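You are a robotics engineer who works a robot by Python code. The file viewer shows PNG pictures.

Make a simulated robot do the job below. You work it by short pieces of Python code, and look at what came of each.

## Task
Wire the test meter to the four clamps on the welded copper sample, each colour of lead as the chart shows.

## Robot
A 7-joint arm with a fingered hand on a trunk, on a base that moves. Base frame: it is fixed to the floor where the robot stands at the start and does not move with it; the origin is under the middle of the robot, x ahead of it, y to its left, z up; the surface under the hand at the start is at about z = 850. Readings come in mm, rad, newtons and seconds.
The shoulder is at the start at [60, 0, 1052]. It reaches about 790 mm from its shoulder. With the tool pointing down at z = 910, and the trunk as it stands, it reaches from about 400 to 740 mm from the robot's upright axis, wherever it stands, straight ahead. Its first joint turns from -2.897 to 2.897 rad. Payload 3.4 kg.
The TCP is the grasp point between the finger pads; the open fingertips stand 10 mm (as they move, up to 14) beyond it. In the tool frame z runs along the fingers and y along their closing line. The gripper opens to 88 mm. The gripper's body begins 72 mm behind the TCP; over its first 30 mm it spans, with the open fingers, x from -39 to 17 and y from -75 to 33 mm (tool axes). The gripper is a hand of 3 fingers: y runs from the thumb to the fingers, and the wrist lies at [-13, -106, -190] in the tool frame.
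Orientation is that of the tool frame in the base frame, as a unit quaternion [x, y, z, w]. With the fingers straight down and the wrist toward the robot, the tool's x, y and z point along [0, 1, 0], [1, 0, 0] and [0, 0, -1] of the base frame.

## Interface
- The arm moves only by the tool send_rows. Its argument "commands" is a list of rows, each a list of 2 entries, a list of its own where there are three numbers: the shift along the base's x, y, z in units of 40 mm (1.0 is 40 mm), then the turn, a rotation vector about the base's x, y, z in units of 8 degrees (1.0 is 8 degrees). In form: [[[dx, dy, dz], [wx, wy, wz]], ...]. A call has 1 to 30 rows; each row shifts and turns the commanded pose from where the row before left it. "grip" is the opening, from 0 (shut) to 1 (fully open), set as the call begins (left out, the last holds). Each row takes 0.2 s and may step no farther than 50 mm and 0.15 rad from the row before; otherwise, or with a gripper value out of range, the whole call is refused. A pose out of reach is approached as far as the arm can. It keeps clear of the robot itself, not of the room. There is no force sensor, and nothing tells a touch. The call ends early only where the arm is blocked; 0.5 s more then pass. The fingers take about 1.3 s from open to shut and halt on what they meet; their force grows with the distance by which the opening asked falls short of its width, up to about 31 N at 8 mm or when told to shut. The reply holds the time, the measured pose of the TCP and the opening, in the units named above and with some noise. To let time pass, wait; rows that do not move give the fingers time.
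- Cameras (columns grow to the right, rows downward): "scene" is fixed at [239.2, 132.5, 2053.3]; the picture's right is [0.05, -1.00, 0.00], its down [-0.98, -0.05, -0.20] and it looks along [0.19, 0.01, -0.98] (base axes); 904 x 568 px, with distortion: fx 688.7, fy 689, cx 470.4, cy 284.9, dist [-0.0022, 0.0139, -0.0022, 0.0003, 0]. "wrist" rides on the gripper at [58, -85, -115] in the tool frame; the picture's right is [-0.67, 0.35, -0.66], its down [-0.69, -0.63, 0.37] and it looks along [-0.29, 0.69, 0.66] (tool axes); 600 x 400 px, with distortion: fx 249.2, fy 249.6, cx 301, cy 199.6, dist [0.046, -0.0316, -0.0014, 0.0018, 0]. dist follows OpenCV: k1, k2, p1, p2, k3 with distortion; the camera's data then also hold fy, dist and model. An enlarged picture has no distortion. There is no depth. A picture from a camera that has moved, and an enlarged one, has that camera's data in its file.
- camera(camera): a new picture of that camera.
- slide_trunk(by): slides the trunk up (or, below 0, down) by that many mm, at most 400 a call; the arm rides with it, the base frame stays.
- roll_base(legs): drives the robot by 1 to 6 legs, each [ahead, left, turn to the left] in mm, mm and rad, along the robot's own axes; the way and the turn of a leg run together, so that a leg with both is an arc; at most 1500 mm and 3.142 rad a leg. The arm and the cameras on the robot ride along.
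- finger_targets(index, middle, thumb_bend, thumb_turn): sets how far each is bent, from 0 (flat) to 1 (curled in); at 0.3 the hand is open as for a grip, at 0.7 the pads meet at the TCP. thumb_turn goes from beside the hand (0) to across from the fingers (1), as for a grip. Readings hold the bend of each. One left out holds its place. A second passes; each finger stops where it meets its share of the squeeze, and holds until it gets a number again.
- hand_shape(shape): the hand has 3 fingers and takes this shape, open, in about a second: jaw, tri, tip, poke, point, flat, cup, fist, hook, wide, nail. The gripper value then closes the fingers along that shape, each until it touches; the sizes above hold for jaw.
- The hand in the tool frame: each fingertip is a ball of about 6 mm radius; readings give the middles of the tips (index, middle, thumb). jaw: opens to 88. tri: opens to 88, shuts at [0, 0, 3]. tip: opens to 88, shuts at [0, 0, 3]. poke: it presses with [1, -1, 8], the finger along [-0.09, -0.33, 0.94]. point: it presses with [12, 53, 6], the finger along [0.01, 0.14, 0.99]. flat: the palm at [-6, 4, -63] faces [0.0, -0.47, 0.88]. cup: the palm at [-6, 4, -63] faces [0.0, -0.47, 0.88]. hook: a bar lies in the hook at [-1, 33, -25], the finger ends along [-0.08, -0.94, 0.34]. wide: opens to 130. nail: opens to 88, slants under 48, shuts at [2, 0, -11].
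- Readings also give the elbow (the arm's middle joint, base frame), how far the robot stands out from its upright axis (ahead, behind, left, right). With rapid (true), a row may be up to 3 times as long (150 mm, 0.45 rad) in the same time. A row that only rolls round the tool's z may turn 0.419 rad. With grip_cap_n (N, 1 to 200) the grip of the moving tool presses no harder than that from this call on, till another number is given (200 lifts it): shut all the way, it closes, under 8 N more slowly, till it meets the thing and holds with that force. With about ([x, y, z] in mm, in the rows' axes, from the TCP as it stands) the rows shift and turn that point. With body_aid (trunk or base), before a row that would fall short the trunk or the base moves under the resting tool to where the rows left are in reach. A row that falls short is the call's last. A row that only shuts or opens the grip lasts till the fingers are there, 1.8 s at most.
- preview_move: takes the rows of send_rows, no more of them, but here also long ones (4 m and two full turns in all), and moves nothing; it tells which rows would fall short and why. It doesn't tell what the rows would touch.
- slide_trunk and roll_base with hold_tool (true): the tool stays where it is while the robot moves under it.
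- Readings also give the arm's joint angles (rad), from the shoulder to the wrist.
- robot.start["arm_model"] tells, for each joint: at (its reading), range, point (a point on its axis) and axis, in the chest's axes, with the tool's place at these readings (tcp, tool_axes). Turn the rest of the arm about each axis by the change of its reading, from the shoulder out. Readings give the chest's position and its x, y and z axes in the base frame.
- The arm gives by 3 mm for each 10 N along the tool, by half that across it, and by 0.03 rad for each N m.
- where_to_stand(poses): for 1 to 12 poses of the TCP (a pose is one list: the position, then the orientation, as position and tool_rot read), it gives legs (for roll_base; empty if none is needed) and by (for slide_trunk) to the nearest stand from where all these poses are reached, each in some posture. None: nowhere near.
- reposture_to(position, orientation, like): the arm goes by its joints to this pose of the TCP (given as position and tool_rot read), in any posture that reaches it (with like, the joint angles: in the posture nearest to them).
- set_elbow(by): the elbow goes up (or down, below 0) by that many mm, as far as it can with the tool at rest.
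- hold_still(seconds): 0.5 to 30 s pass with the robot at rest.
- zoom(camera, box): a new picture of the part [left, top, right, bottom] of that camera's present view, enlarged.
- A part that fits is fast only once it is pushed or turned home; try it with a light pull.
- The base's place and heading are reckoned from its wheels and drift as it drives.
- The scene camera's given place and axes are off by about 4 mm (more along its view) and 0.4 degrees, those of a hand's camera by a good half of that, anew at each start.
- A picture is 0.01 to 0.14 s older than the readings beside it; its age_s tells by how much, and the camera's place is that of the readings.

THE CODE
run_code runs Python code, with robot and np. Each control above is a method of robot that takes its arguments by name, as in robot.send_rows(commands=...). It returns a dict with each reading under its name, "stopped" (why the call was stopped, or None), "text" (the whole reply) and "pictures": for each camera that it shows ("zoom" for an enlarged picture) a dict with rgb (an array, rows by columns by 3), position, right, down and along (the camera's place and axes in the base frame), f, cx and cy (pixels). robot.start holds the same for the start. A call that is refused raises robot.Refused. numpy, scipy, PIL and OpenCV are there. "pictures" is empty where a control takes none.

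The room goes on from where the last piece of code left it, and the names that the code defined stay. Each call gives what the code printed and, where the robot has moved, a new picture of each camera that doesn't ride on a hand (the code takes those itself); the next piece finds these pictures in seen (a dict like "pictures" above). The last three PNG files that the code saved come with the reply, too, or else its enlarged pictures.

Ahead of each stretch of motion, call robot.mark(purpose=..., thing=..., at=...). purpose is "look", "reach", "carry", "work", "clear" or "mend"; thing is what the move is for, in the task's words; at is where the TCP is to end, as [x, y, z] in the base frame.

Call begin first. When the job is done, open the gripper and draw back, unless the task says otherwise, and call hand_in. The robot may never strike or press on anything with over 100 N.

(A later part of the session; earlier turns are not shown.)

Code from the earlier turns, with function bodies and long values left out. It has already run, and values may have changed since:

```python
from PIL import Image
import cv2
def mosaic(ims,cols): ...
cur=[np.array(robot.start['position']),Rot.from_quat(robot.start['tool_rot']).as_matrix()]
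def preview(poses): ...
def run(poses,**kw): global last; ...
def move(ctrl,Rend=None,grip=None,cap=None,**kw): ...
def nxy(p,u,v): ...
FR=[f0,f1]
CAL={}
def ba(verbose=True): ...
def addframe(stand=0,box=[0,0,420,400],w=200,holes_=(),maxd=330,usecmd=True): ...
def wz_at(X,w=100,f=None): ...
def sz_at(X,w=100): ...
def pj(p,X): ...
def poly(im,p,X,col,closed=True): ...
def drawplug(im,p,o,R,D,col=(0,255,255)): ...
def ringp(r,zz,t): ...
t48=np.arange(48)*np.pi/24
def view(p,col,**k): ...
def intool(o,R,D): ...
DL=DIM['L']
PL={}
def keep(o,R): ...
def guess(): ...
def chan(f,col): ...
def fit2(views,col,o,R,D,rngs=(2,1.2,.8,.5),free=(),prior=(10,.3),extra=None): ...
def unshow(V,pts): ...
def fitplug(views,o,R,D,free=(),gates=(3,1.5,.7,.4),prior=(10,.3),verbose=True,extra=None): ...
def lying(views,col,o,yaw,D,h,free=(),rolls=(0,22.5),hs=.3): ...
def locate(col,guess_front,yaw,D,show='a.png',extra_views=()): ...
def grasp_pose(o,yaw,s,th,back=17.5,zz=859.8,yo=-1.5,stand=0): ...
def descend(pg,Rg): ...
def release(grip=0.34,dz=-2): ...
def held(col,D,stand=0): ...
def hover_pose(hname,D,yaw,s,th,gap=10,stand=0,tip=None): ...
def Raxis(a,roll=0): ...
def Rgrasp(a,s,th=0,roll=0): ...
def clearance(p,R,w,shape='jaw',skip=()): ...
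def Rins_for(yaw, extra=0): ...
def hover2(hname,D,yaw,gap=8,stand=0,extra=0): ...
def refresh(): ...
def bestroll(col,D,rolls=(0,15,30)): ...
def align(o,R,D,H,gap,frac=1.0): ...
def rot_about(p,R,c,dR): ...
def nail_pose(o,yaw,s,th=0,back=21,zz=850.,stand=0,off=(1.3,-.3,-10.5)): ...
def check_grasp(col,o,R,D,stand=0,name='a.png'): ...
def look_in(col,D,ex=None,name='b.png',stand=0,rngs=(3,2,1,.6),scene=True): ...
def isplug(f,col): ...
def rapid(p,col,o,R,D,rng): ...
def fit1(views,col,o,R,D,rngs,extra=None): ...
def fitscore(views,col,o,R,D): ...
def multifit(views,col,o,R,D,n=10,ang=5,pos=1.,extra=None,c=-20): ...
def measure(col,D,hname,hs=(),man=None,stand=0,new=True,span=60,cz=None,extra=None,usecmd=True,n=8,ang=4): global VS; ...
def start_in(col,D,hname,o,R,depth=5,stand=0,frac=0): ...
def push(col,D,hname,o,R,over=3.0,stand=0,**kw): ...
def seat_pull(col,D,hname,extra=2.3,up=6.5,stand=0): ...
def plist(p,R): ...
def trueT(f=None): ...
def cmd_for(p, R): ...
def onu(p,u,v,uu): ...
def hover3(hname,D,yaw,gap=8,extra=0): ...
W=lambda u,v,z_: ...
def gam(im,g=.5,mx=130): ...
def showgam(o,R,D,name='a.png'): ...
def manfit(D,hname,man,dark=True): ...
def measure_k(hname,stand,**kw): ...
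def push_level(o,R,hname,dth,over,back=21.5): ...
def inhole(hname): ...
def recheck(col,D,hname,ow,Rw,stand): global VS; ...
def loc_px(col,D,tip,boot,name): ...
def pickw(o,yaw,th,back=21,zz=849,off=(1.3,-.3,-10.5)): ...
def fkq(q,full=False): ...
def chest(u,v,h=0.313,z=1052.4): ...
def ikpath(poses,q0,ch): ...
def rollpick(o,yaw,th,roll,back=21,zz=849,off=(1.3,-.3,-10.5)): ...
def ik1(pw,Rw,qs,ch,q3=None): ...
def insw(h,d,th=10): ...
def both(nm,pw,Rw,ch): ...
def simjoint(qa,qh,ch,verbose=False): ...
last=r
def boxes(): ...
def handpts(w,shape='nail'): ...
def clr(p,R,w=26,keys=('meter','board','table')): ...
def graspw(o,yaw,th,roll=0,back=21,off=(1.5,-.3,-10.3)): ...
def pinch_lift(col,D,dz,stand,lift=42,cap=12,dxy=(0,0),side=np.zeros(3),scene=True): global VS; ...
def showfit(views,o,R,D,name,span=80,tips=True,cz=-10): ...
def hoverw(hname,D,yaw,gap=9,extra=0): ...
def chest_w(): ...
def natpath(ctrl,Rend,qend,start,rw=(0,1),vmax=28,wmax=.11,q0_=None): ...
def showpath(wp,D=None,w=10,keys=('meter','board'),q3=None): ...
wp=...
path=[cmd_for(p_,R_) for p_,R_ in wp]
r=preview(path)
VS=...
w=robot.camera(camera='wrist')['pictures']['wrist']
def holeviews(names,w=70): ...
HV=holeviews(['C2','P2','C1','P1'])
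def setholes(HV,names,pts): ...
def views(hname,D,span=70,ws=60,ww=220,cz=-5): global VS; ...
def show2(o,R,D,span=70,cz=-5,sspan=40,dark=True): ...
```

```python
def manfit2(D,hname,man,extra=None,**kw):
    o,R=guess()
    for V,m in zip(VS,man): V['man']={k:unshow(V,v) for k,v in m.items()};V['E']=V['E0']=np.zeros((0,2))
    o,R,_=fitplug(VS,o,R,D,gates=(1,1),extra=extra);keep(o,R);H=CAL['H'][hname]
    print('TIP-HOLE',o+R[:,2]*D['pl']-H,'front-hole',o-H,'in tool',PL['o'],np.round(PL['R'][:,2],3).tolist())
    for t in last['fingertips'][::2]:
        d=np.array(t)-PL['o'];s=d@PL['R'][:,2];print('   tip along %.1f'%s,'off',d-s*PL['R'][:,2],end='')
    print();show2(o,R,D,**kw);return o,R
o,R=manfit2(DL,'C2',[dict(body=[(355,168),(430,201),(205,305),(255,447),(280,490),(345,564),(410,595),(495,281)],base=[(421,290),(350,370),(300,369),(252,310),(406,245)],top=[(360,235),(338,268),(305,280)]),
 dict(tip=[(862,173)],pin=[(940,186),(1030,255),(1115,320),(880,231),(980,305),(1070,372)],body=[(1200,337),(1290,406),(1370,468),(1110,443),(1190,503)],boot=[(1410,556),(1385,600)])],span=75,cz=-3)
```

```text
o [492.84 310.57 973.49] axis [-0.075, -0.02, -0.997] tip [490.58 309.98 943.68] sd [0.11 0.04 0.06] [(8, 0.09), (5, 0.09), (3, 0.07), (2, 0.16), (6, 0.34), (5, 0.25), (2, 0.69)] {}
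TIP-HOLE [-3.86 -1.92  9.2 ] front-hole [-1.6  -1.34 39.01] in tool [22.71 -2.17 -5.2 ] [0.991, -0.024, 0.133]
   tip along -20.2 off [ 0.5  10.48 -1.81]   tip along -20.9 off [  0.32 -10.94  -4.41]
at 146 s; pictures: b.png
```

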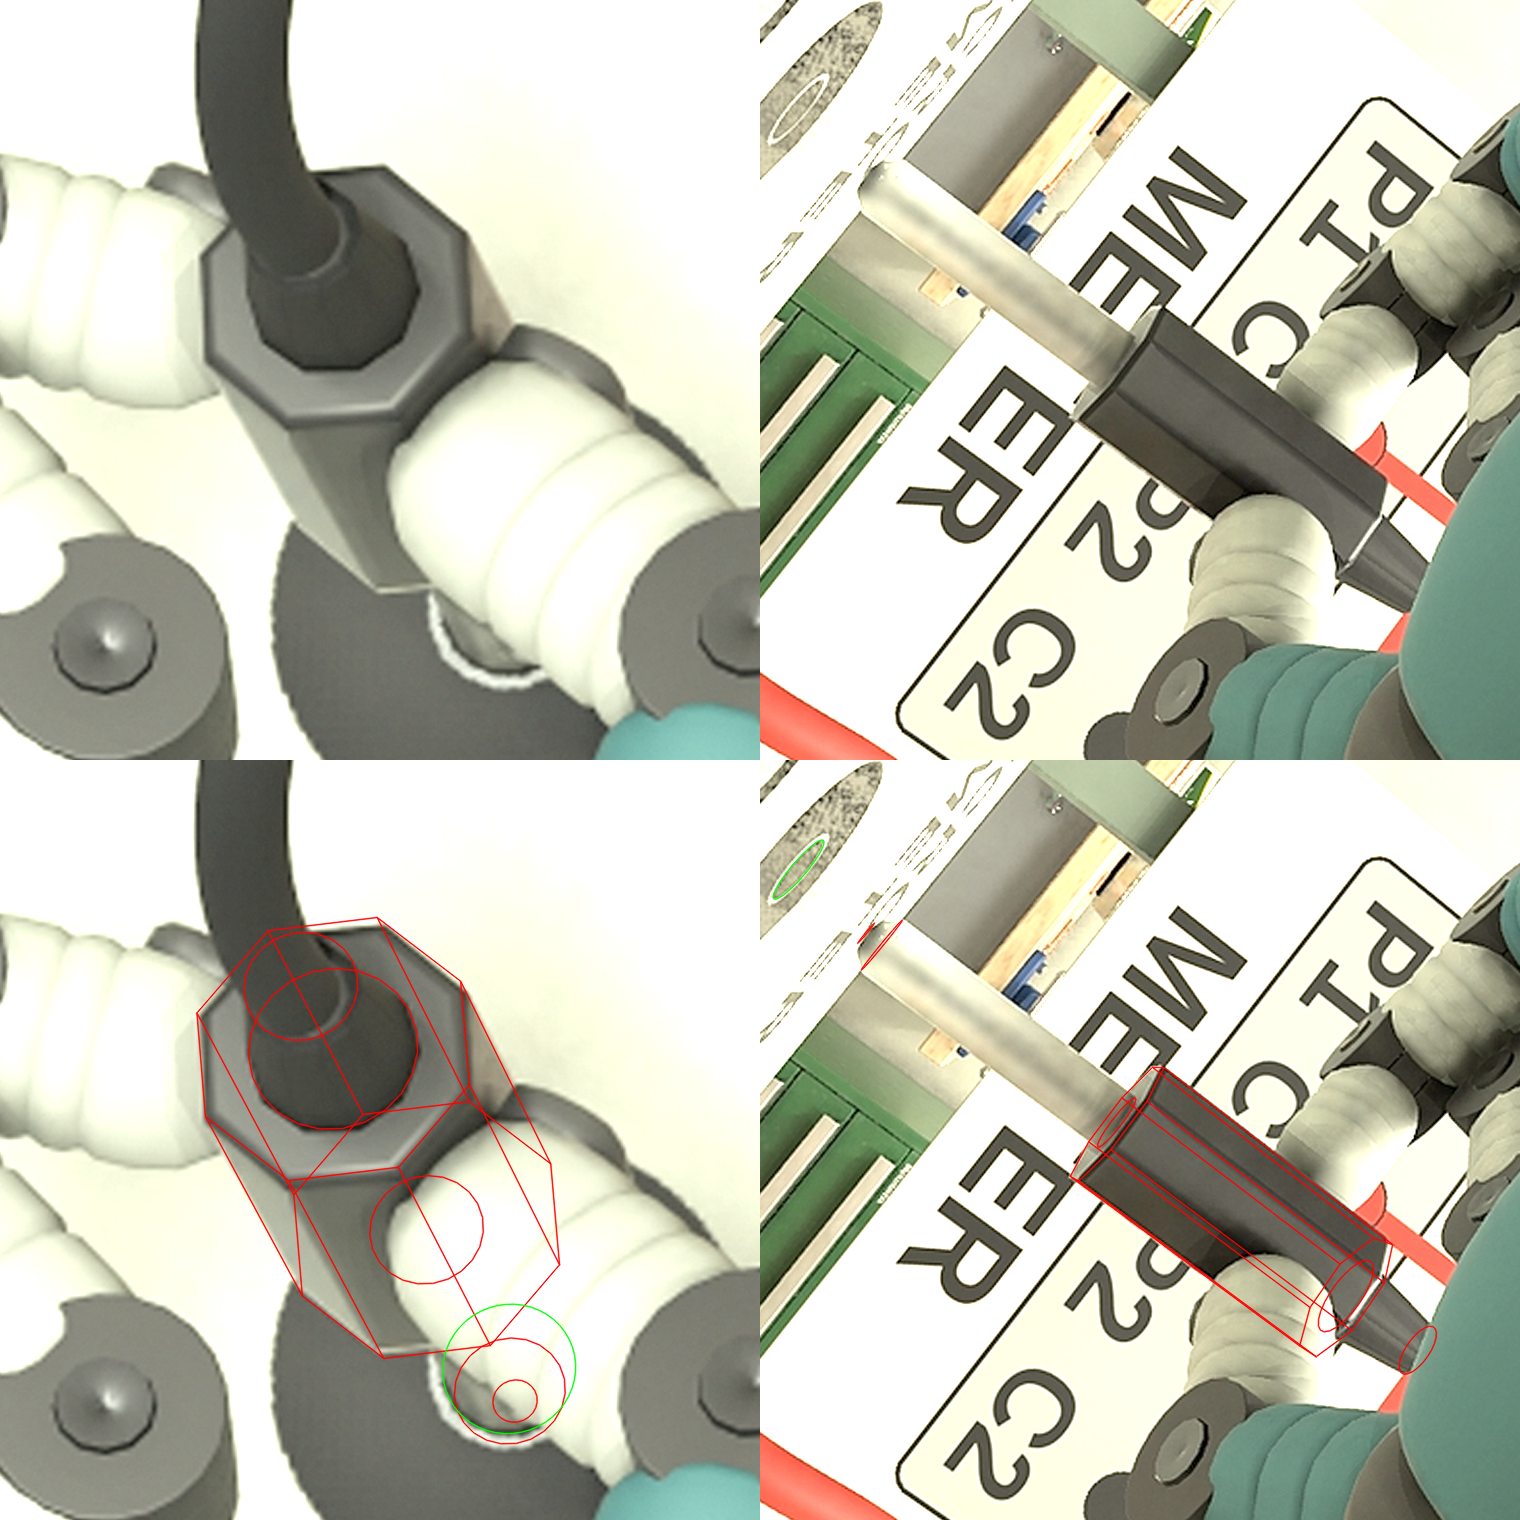

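```python
tip=o+R[:,2]*DL['pl']
def crop(p,X,span,size=760):
    c=pj(p,X)[0];sc=((X-p['position'])@p['along'])/p['f'];kk=sc*size/span
    A=np.array([[kk,0,size/2-kk*c[0]],[0,kk,size/2-kk*c[1]]]);im=cv2.warpAffine(p['rgb'],A,(size,size),flags=cv2.INTER_CUBIC)
    q=dict(p);q['f']=p['f']*kk;q['cx']=p['cx']*kk+A[0,2];q['cy']=p['cy']*kk+A[1,2];q['rgb']=im;return q
def avgz(X,w,n=4,cam='scene'):
    ps=[(sz_at(X,w) if cam=='scene' else wz_at(X,w)) for _ in range(n)];p=dict(ps[0]);p['rgb']=np.mean([a['rgb'].astype(float) for a in ps],0).round().astype(np.uint8);return p
q1=crop(avgz(tip,40),tip,20);q2=crop(wz_at(tip+[0,0,4],90),tip+[0,0,4],30)
ims=[gam(q1['rgb'].astype(float),.8,170),q2['rgb'].copy()]
for q,im in zip((q1,q2),list(ims)):
    im=im.copy();drawplug(im,q,o,R,DL,(255,0,0));poly(im,q,CAL['H']['C2']+ringp(3.62,0,t48),(0,255,0));ims.append(im)
Image.fromarray(mosaic(ims,2)).save('a.png')
```

```text
at 146 s; pictures: a.png
```

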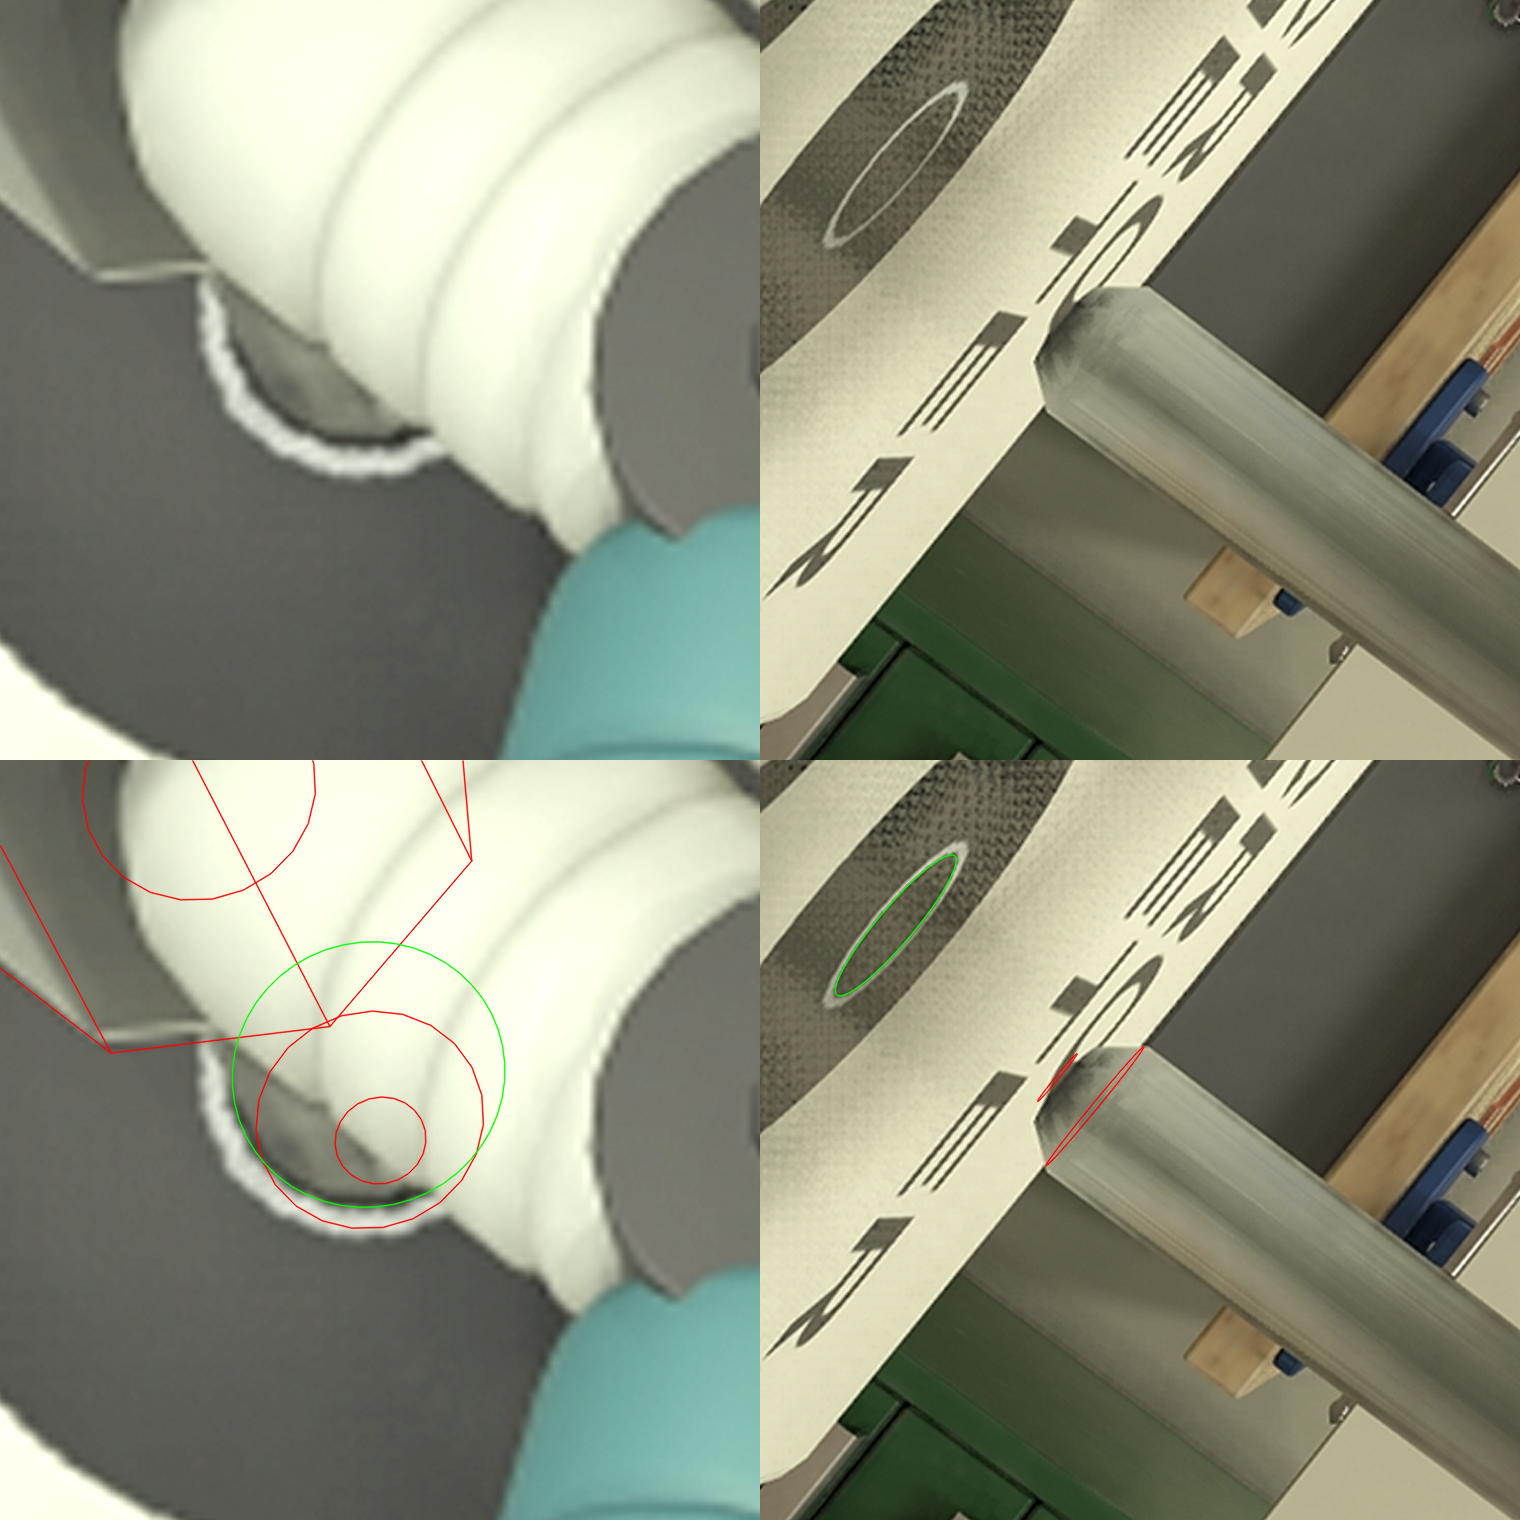

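```python
ex=[dict(p=q1,E=np.zeros((0,2)),man=dict(pin=np.array([(242,347),(275,396),(320,428),(365,438),(400,429)]))),
    dict(p=q2,E=np.zeros((0,2)),man=dict(pin=np.array([(1200,327),(1330,420),(1450,510),(1080,434),(1230,545),(1400,668)])-[760,0],tip=np.array([(1061-760,322)])))]
del VS[1]['man']['tip'],VS[1]['man']['pin']
VS[1]['E']=VS[1]['E0']=rapid(VS[1]['p'],'k',o,R,DL,1.0)
o,R,_=fitplug(VS+ex,o,R,DL,gates=(1,.6));keep(o,R);H=CAL['H']['C2']
print('TIP-HOLE',o+R[:,2]*DL['pl']-H,'front-hole',o-H,'in tool',PL['o'],np.round(PL['R'][:,2],3).tolist())
show2(o,R,DL,span=75,cz=-3)
```

```text
o [493.26 310.74 973.38] axis [-0.062, -0.016, -0.998] tip [491.41 310.27 943.54] sd [0.04 0.03 0.05] [(8, 0.16), (5, 0.08), (3, 0.17), (149, 0.13), (5, 0.18), (2, 0.69), (5, 0.09), (6, 0.18), (2, 0.23)] {}
TIP-HOLE [-3.03 -1.63  9.06] front-hole [-1.18 -1.16 38.89] in tool [22.75 -1.84 -4.86] [0.989, -0.016, 0.144]
at 146 s; pictures: b.png
```

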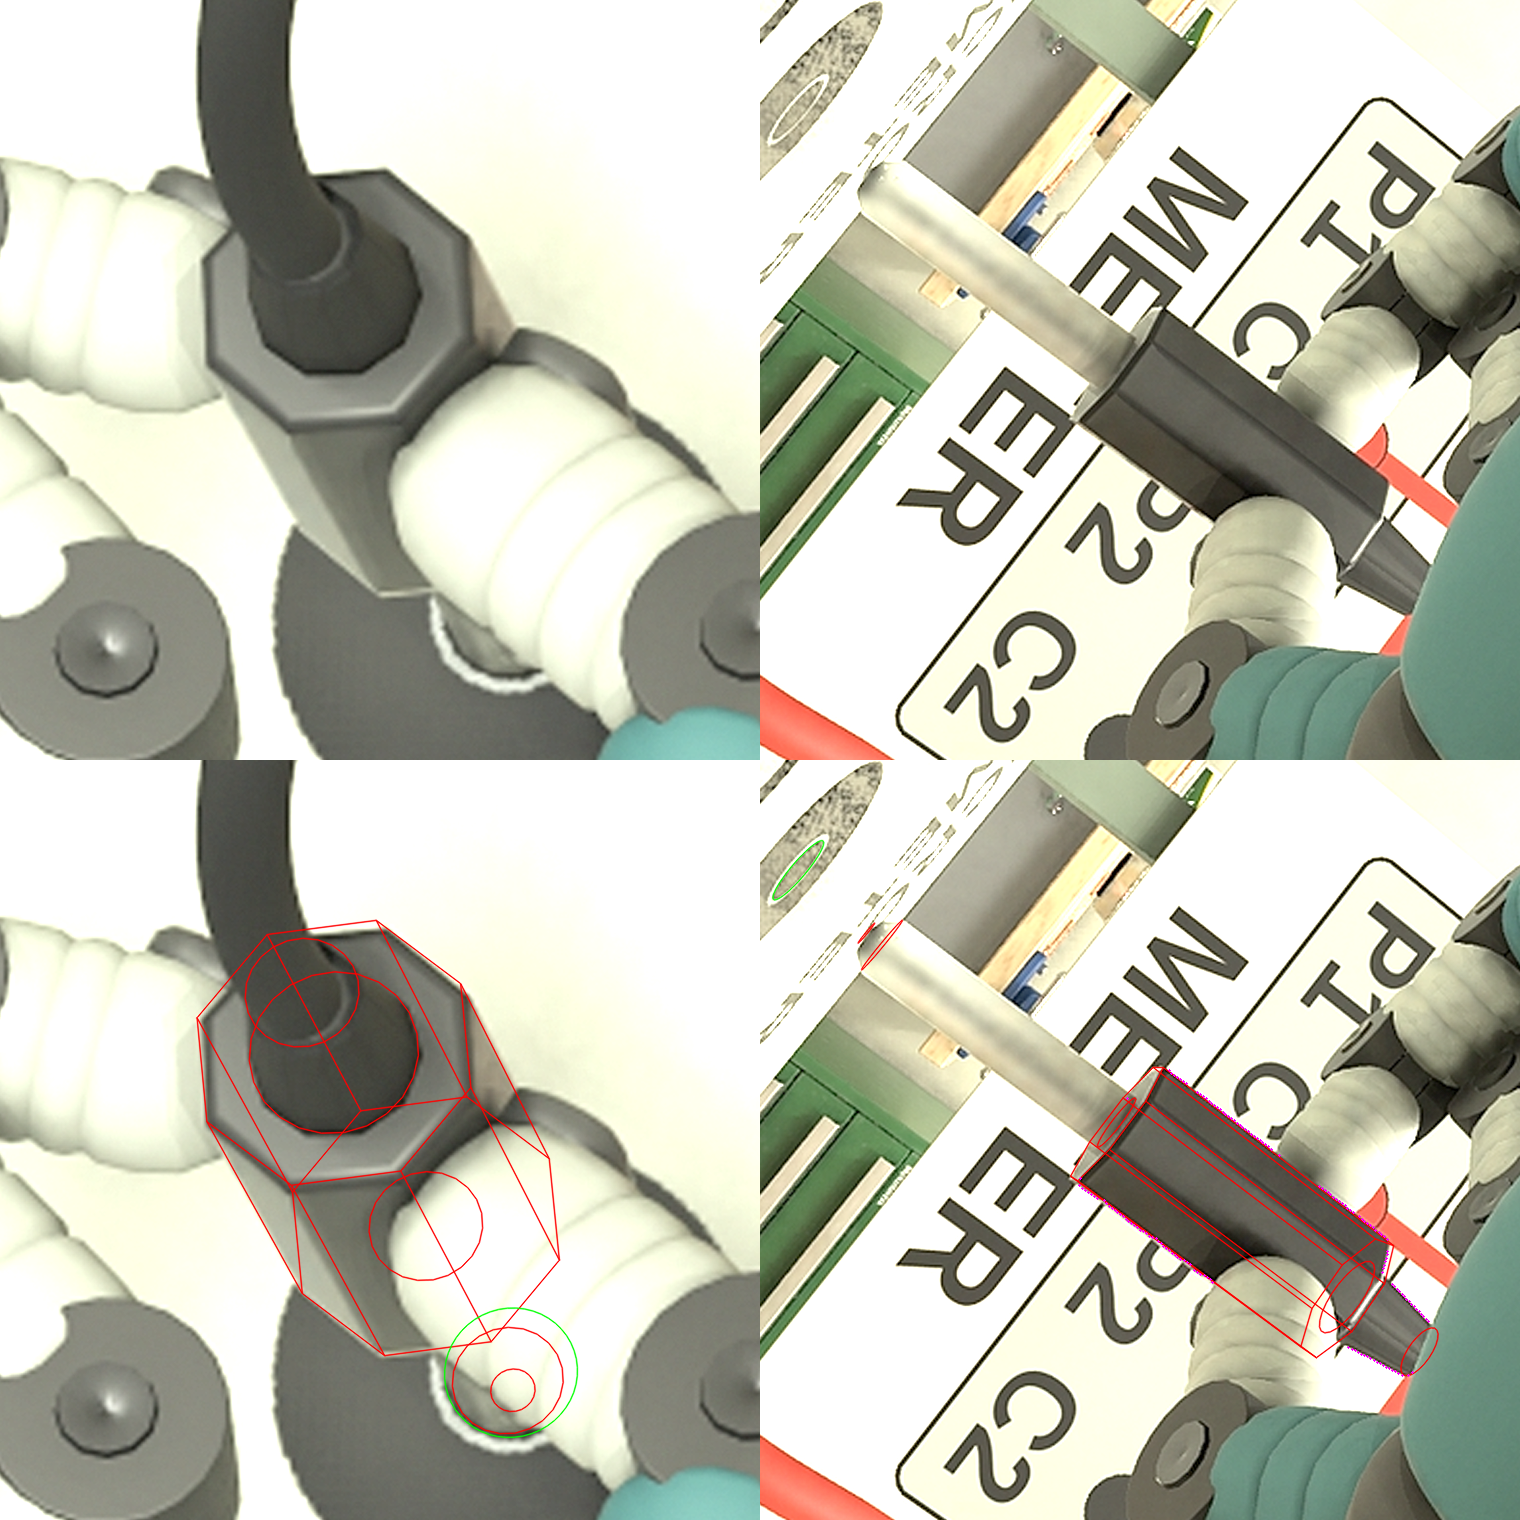

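```python
pn,Rn=align(o,R,DL,CAL['H']['C2'],2.0)
move([cur[0]+(pn-cur[0])*[.8,.8,.3],pn],Rn,vmax=8,wmax=.07,nmin=3)
f=addframe(stand=2,box=[0,0,600,400],maxd=450,usecmd=False);ba(1)
HV=holeviews(['C2','P2','C1'])
```

```text
tip-hole [-3.03 -1.63  9.06] lean 3.7 shift [-0.16  0.82 -6.48]
t 147.2 pos [501.4 314.9 988.9] err [-0.07  0.84 -0.63] roterr(deg) [ 0.17  0.17 -0.09] w 8.3 stopped None
  tips [[3.2, 8.8, -9.7], [-7.3, -1.7, -49.1], [2.3, -12.6, -12.4]] q [-1.4, 0.665, -1.155, 2.398, 0.337, -0.848, -1.035]
scene [ 0.4   0.11 -1.26  2.72 -1.59 -5.04] tz 849.31+-0.18 zc 911.69 zm 934.48+-0.27 mount [0.17 1.47 1.21 0.33 0.26 0.51] sd [0.15 0.26 0.16 0.59 0.51 0.55] nom [-0.65  0.3   1.03  1.36  2.   -0.33] stands [ 0.43  1.48 -5.89 -0.56 -1.32 -4.34]
 true-cmd [ 0.    0.73 -1.77] [ 0.21  0.15 -0.06] true-meas [ 0.08 -0.12 -1.14] [ 0.04 -0.02  0.02] true-pic [-0.12  0.18  1.78] [-0.04  0.02 -0.02] med 0.00 0 {}
C2 [448.74 297.06]
P2 [449.29 295.34]
C1 [449.99 278.24]
at 147 s; pictures: scene, c.png
```

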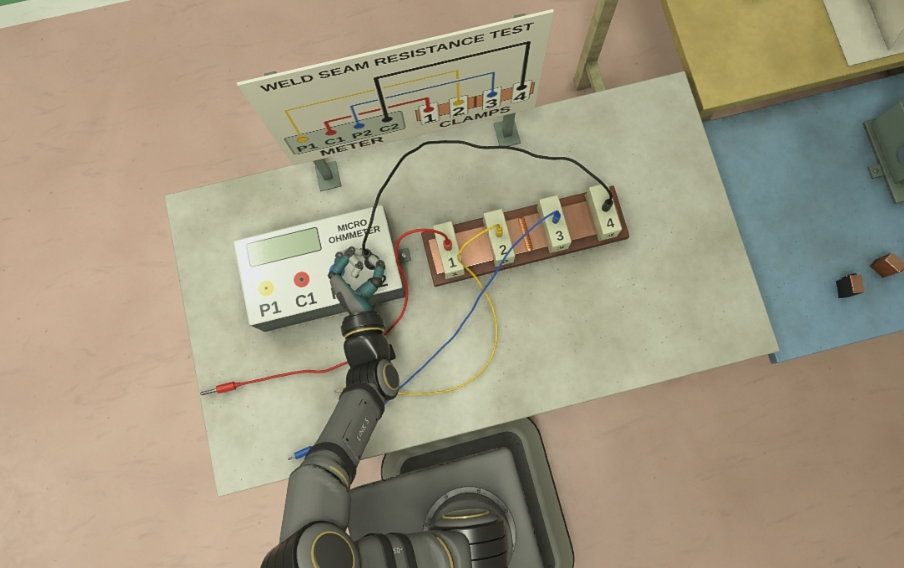

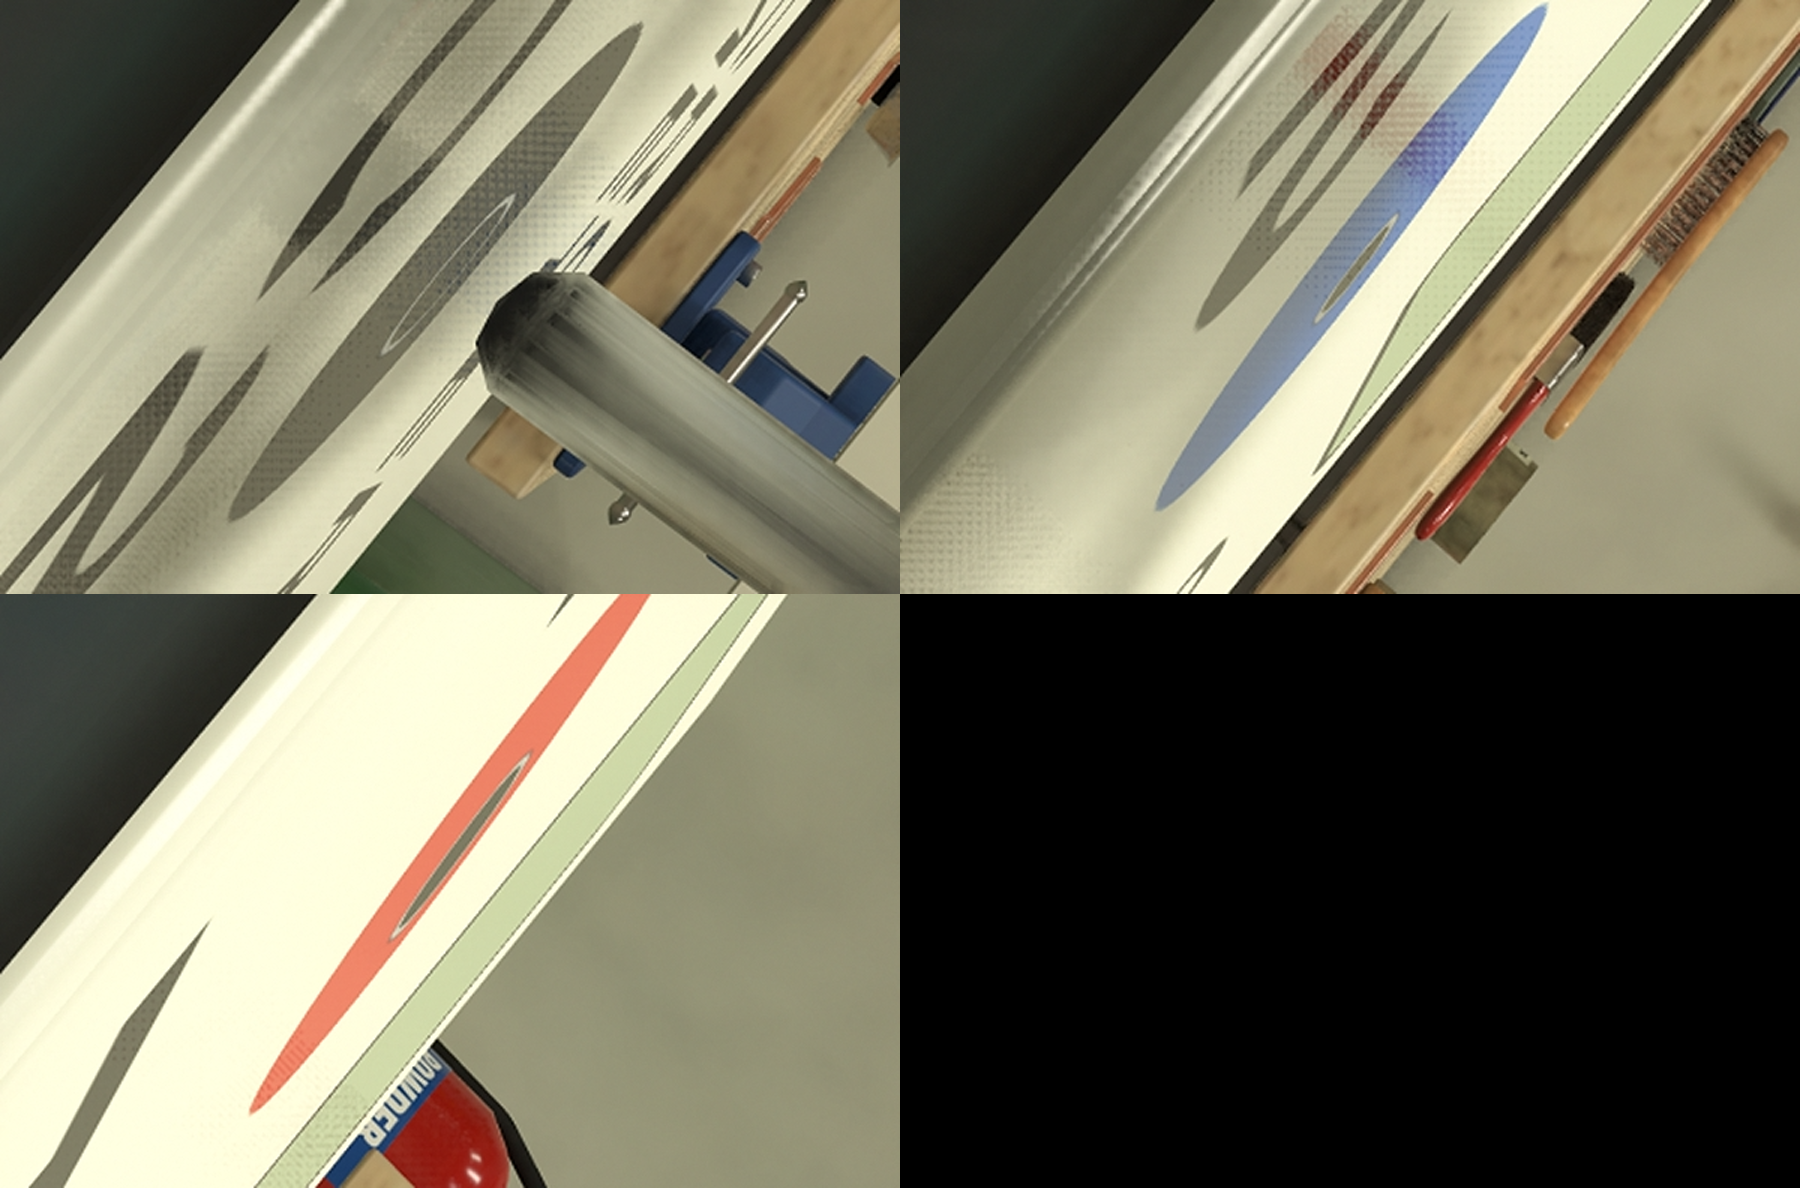

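```python
setholes(HV,['C2','P2','C1'],[(448.5,275),(456,269.5),(460.5,252.5)])
views('C2',DL,span=75,cz=-3)
```

```text
scene [ 0.36  0.15 -1.16  2.71 -1.58 -5.03] tz 849.27+-0.17 zc 911.65 zm 934.40+-0.25 mount [0.16 1.42 1.23 0.33 0.25 0.51] sd [0.15 0.26 0.16 0.59 0.51 0.55] nom [-0.65  0.3   1.03  1.36  2.   -0.33] stands [ 0.44  1.43 -5.84 -0.23 -1.54 -3.91]
 true-cmd [ 0.54  0.35 -1.34] [ 0.14  0.11 -0.06] true-meas [ 0.61 -0.5  -0.71] [-0.03 -0.06  0.02] true-pic [ 0.41 -0.2   2.21] [-0.11 -0.03 -0.02] med 0.00 0 {'C2': array([ 0.03, -0.  ]), 'P2': array([-0.03,  0.05]), 'C1': array([-0.01, -0.02])}
at 147 s; pictures: b.png
```

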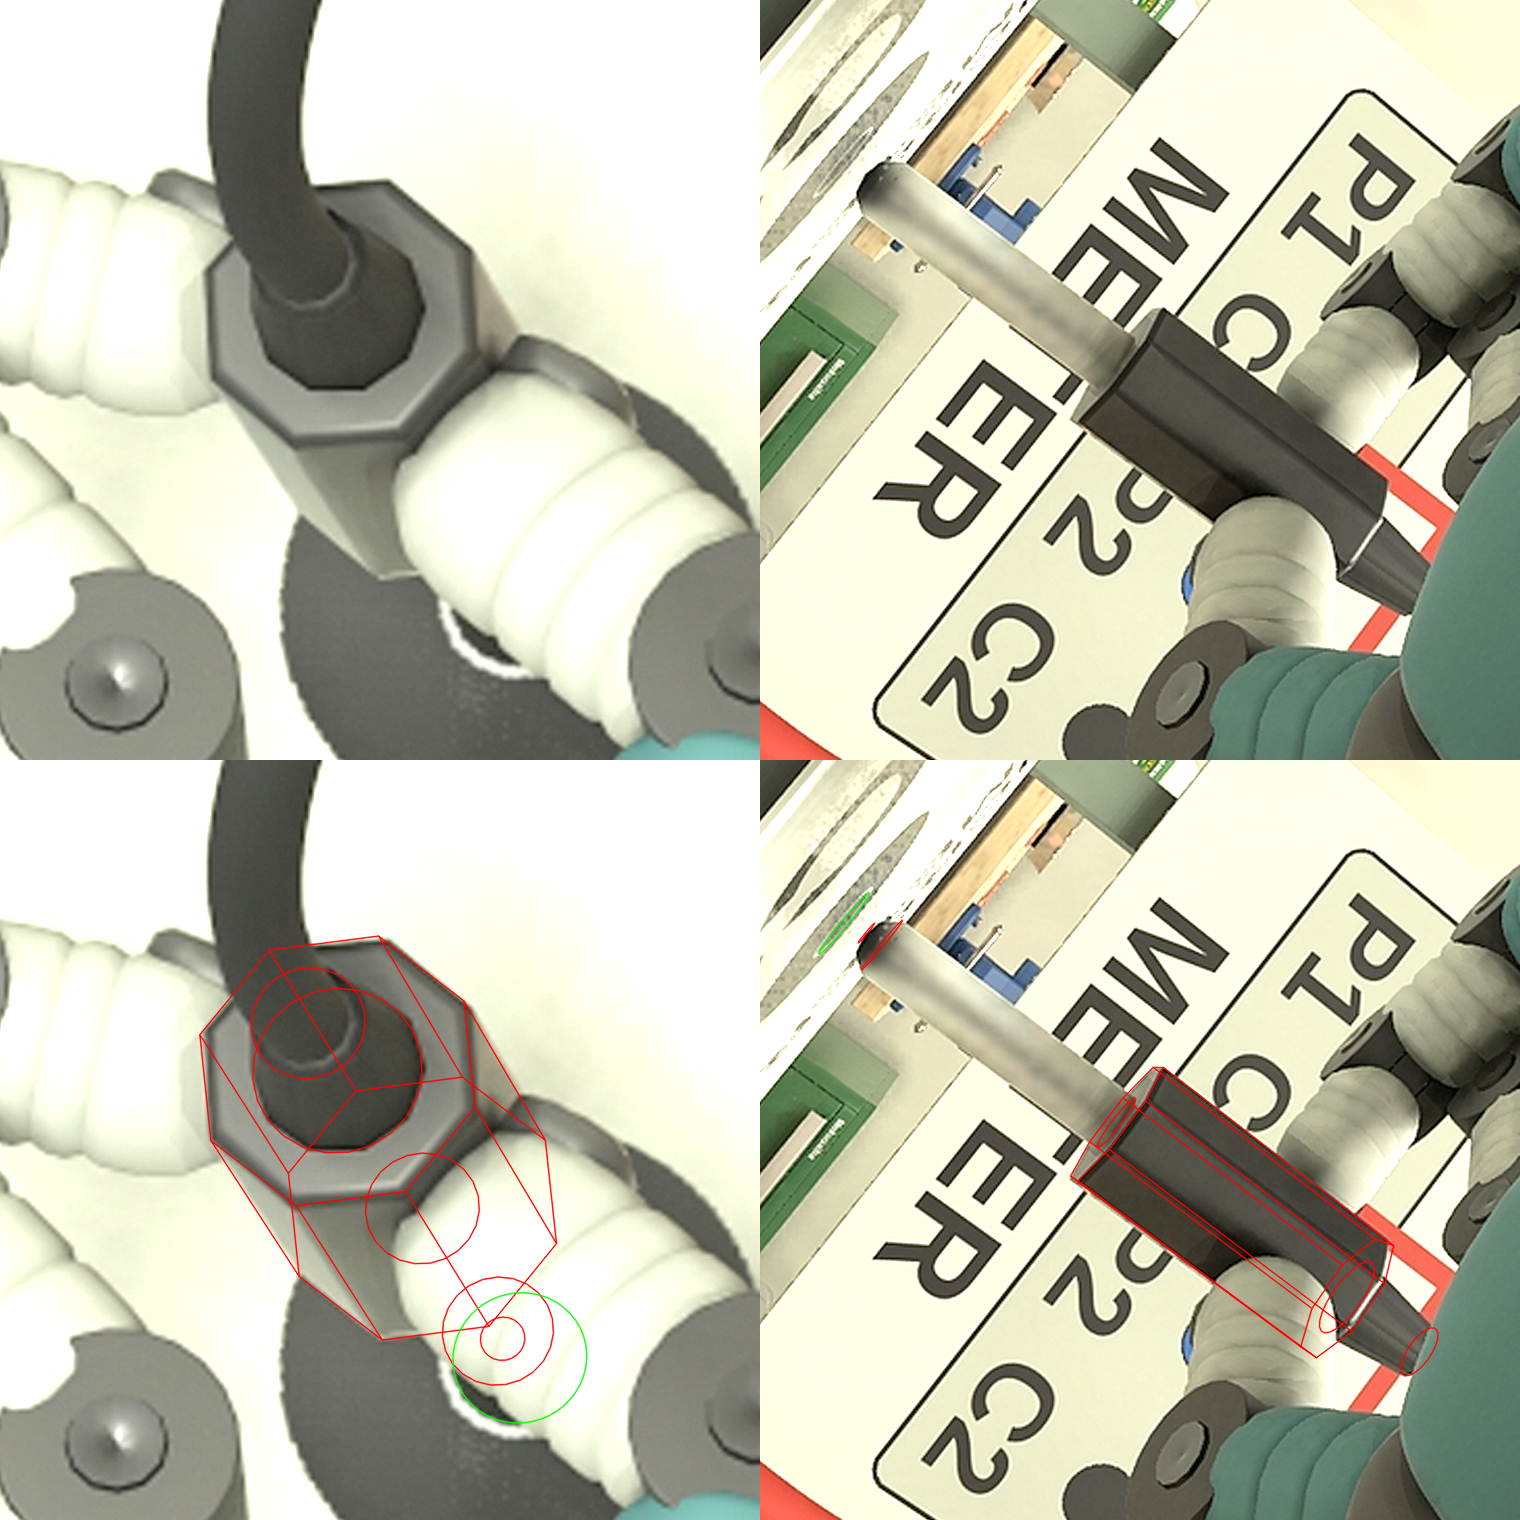

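```python
o,R=guess()
robot.mark(purpose='work',thing='black plug into socket C2',at=[float(x) for x in cur[0]-[0,0,33]])
pn,Rn=align(o,R,DL,CAL['H']['C2'],1.0,frac=0)
depth=8
run([(pn+[0,0,.3],Rn),(pn-[0,0,.8],Rn)]+[(pn-[0,0,1+depth*t],Rn) for t in (.35,.75,1)])
f=addframe(stand=2,box=[0,0,600,400],maxd=450,usecmd=False);ba(1)
views('C2',DL,span=75,cz=-3);o,R=guess();print(o-CAL['H']['C2'],R[:,2],FR[-1]['cam'][0])
```

```text
tip-hole [0.54 0.68 2.05] lean 0.1 shift [-0.54 -0.68 -1.05]
t 148.6 pos [500.9 313.3 980.4] err [-0.03 -0.07  0.92] roterr(deg) [ 0.05  0.03 -0.17] w 8.3 stopped None
  tips [[3.2, 8.8, -9.7], [-7.3, -1.7, -49.1], [2.3, -12.6, -12.4]] q [-1.374, 0.698, -1.119, 2.398, 0.351, -0.874, -1.016]
scene [ 0.36  0.15 -1.15  2.71 -1.58 -5.03] tz 849.27+-0.17 zc 911.65 zm 934.40+-0.25 mount [0.17 1.42 1.23 0.32 0.27 0.5 ] sd [0.15 0.26 0.16 0.59 0.51 0.54] nom [-0.62  0.3   1.04  1.34  2.06 -0.36] stands [ 0.44  1.43 -5.84 -0.23 -1.54 -3.91]
 true-cmd [ 0.4   0.07 -0.39] [ 0.06  0.07 -0.12] true-meas [ 0.42  0.14 -1.31] [0.01 0.05 0.05] true-pic [-0.66 -0.22  2.04] [-0.01 -0.05 -0.05] med 0.00 0 {}
[-0.15 -0.36 22.84] [ 0.  0. -1.] [359.1  278.58 936.44]
at 149 s; pictures: scene, b.png
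```

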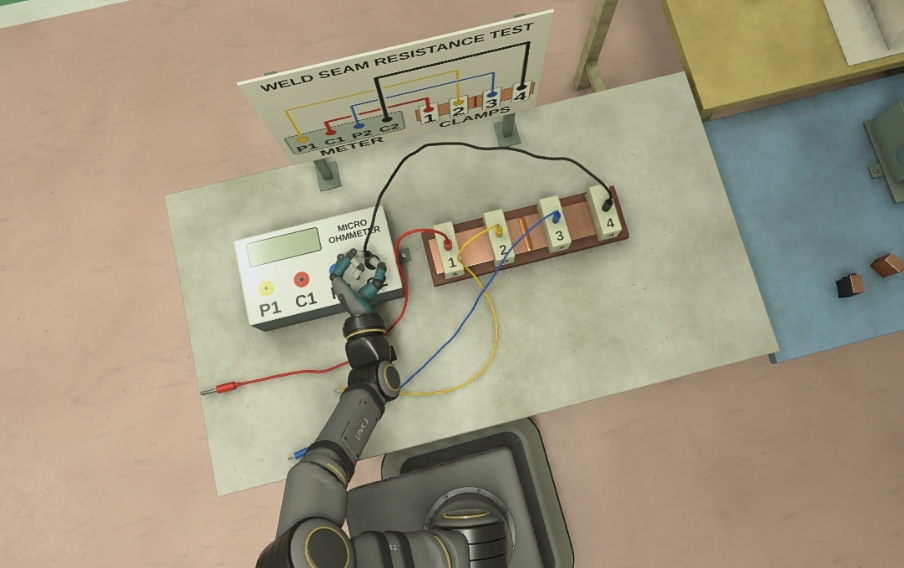

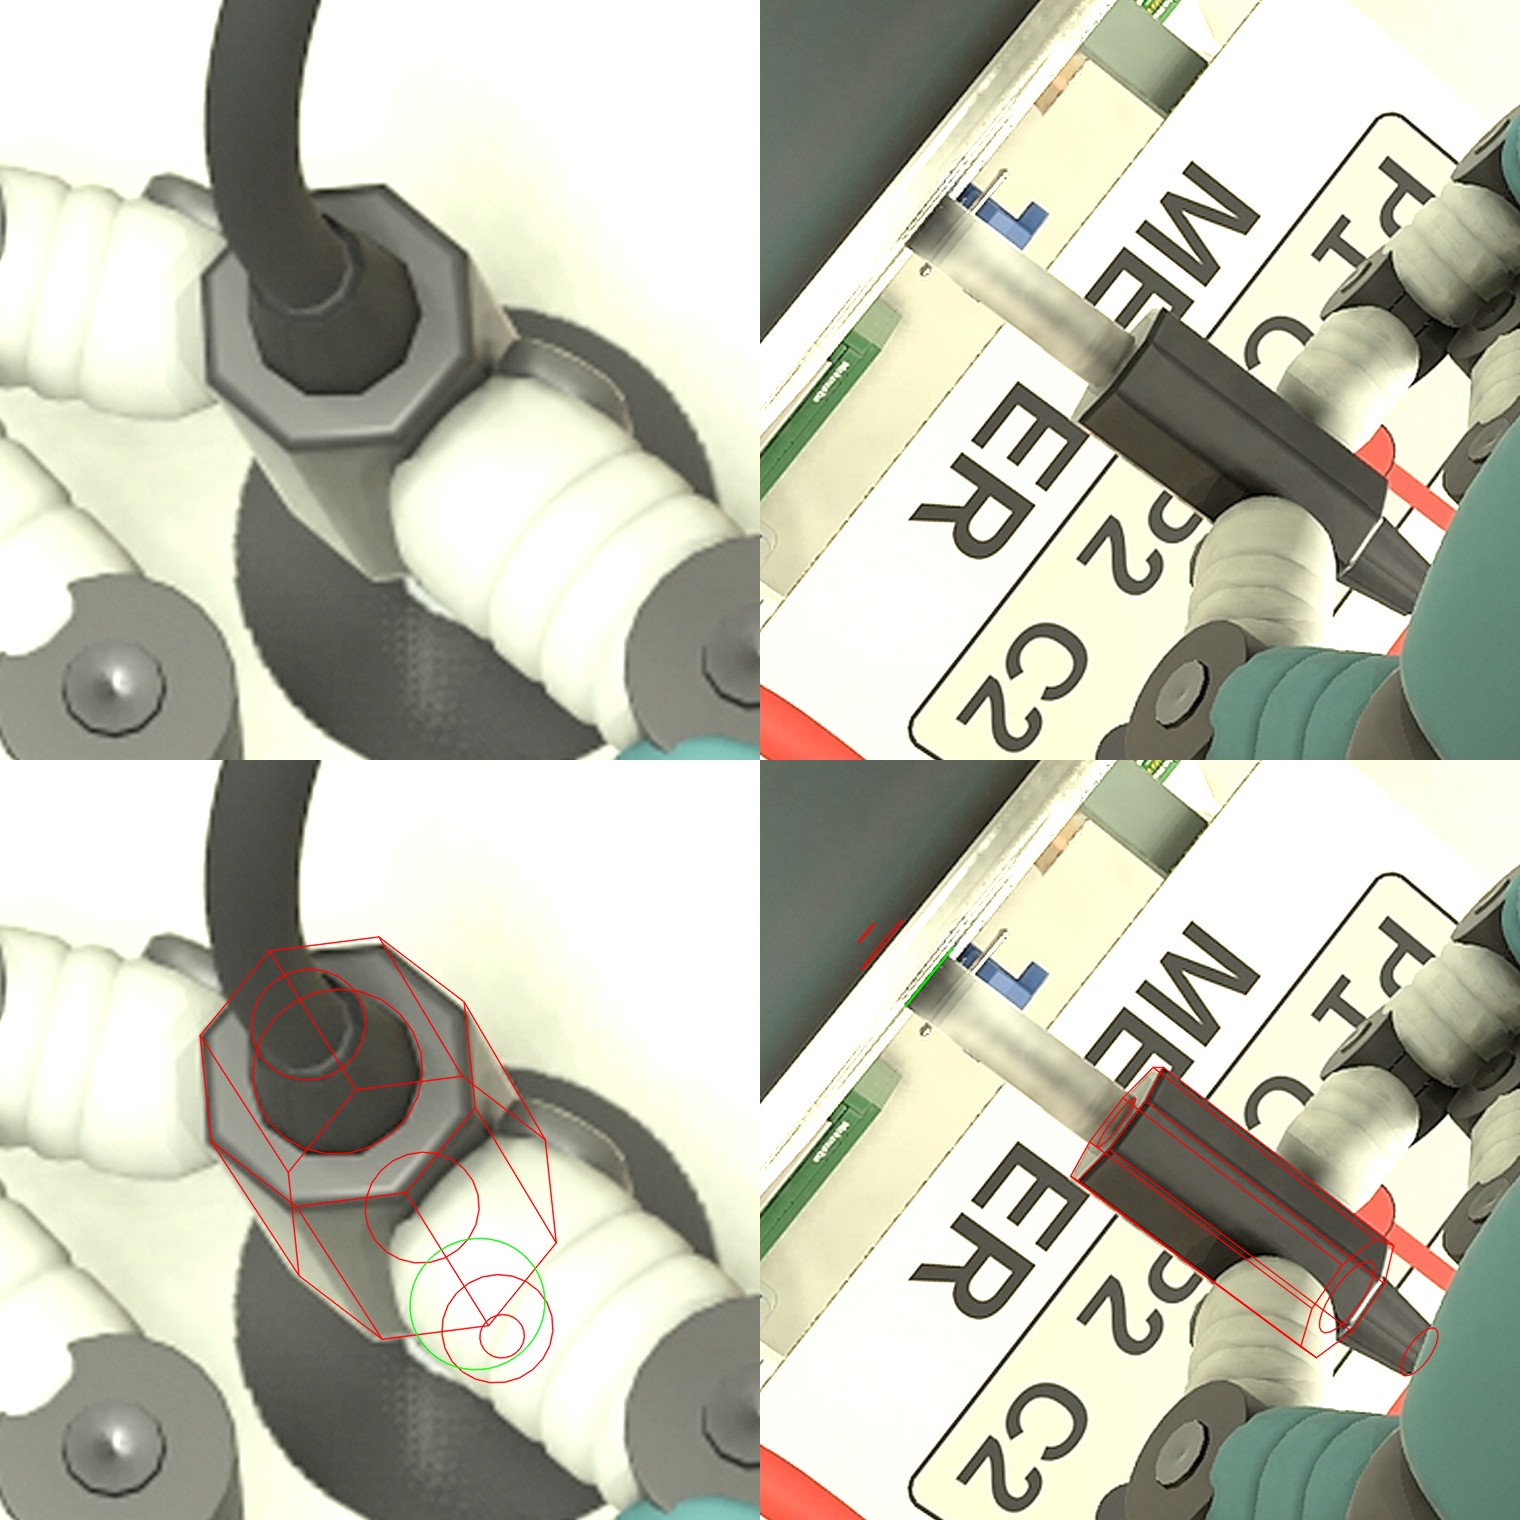

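```python
def pushw(hname,o,over,cap=None,lat=True):
    H=CAL['H'][hname];d=o[2]-H[2]+.4+over;p0=cur[0].copy();n=max(4,int(d/4.5)+2);dxy=np.r_[(H-o)[:2],0]*lat
    w=np.ones(n);w[0]=.5;w[-1]=.3;w[-2]=.7
    kw=dict(grip=0,grip_cap_n=cap) if cap else {}
    return run([(p0+dxy*min(1,2*t)-[0,0,d*t],cur[1]) for t in np.cumsum(w)/w.sum()],**kw)
Rseat=R.copy()
pushw('C2',o,9,cap=18)
f=addframe(stand=2,box=[0,0,600,400],maxd=450,usecmd=False);ba(1)
og,Rg_=guess();print('if rigid',og-CAL['H']['C2'])
keep(CAL['H']['C2']+[0,0,-.5],Rseat)
views('C2',DL,span=60,cz=-15)
```

```text
t 150.6 pos [500.7 314.3 952.6] err [-0.38  0.57  5.36] roterr(deg) [ 0.5  -0.22 -0.2 ] w 6.5 stopped None
  tips [[3.2, 8.8, -9.7], [-7.3, -1.7, -49.1], [-1.9, -12.6, -12.1]] q [-1.299, 0.805, -1.014, 2.372, 0.405, -0.941, -0.96]
scene [ 0.36  0.16 -1.15  2.71 -1.58 -5.03] tz 849.27+-0.17 zc 911.65 zm 934.40+-0.25 mount [0.18 1.42 1.23 0.32 0.3  0.48] sd [0.15 0.26 0.15 0.59 0.51 0.54] nom [-0.58  0.3   1.05  1.34  2.12 -0.4 ] stands [ 0.44  1.43 -5.84 -0.23 -1.54 -3.91]
 true-cmd [-0.39  0.47  3.88] [ 0.49 -0.17 -0.18] true-meas [-0.01 -0.1  -1.48] [-0.01  0.05  0.02] true-pic [0.02 0.16 2.31] [ 0.01 -0.05 -0.02] med 0.00 0 {}
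if rigid [-0.69  0.57 -5.15]
at 151 s; pictures: scene, b.png
```

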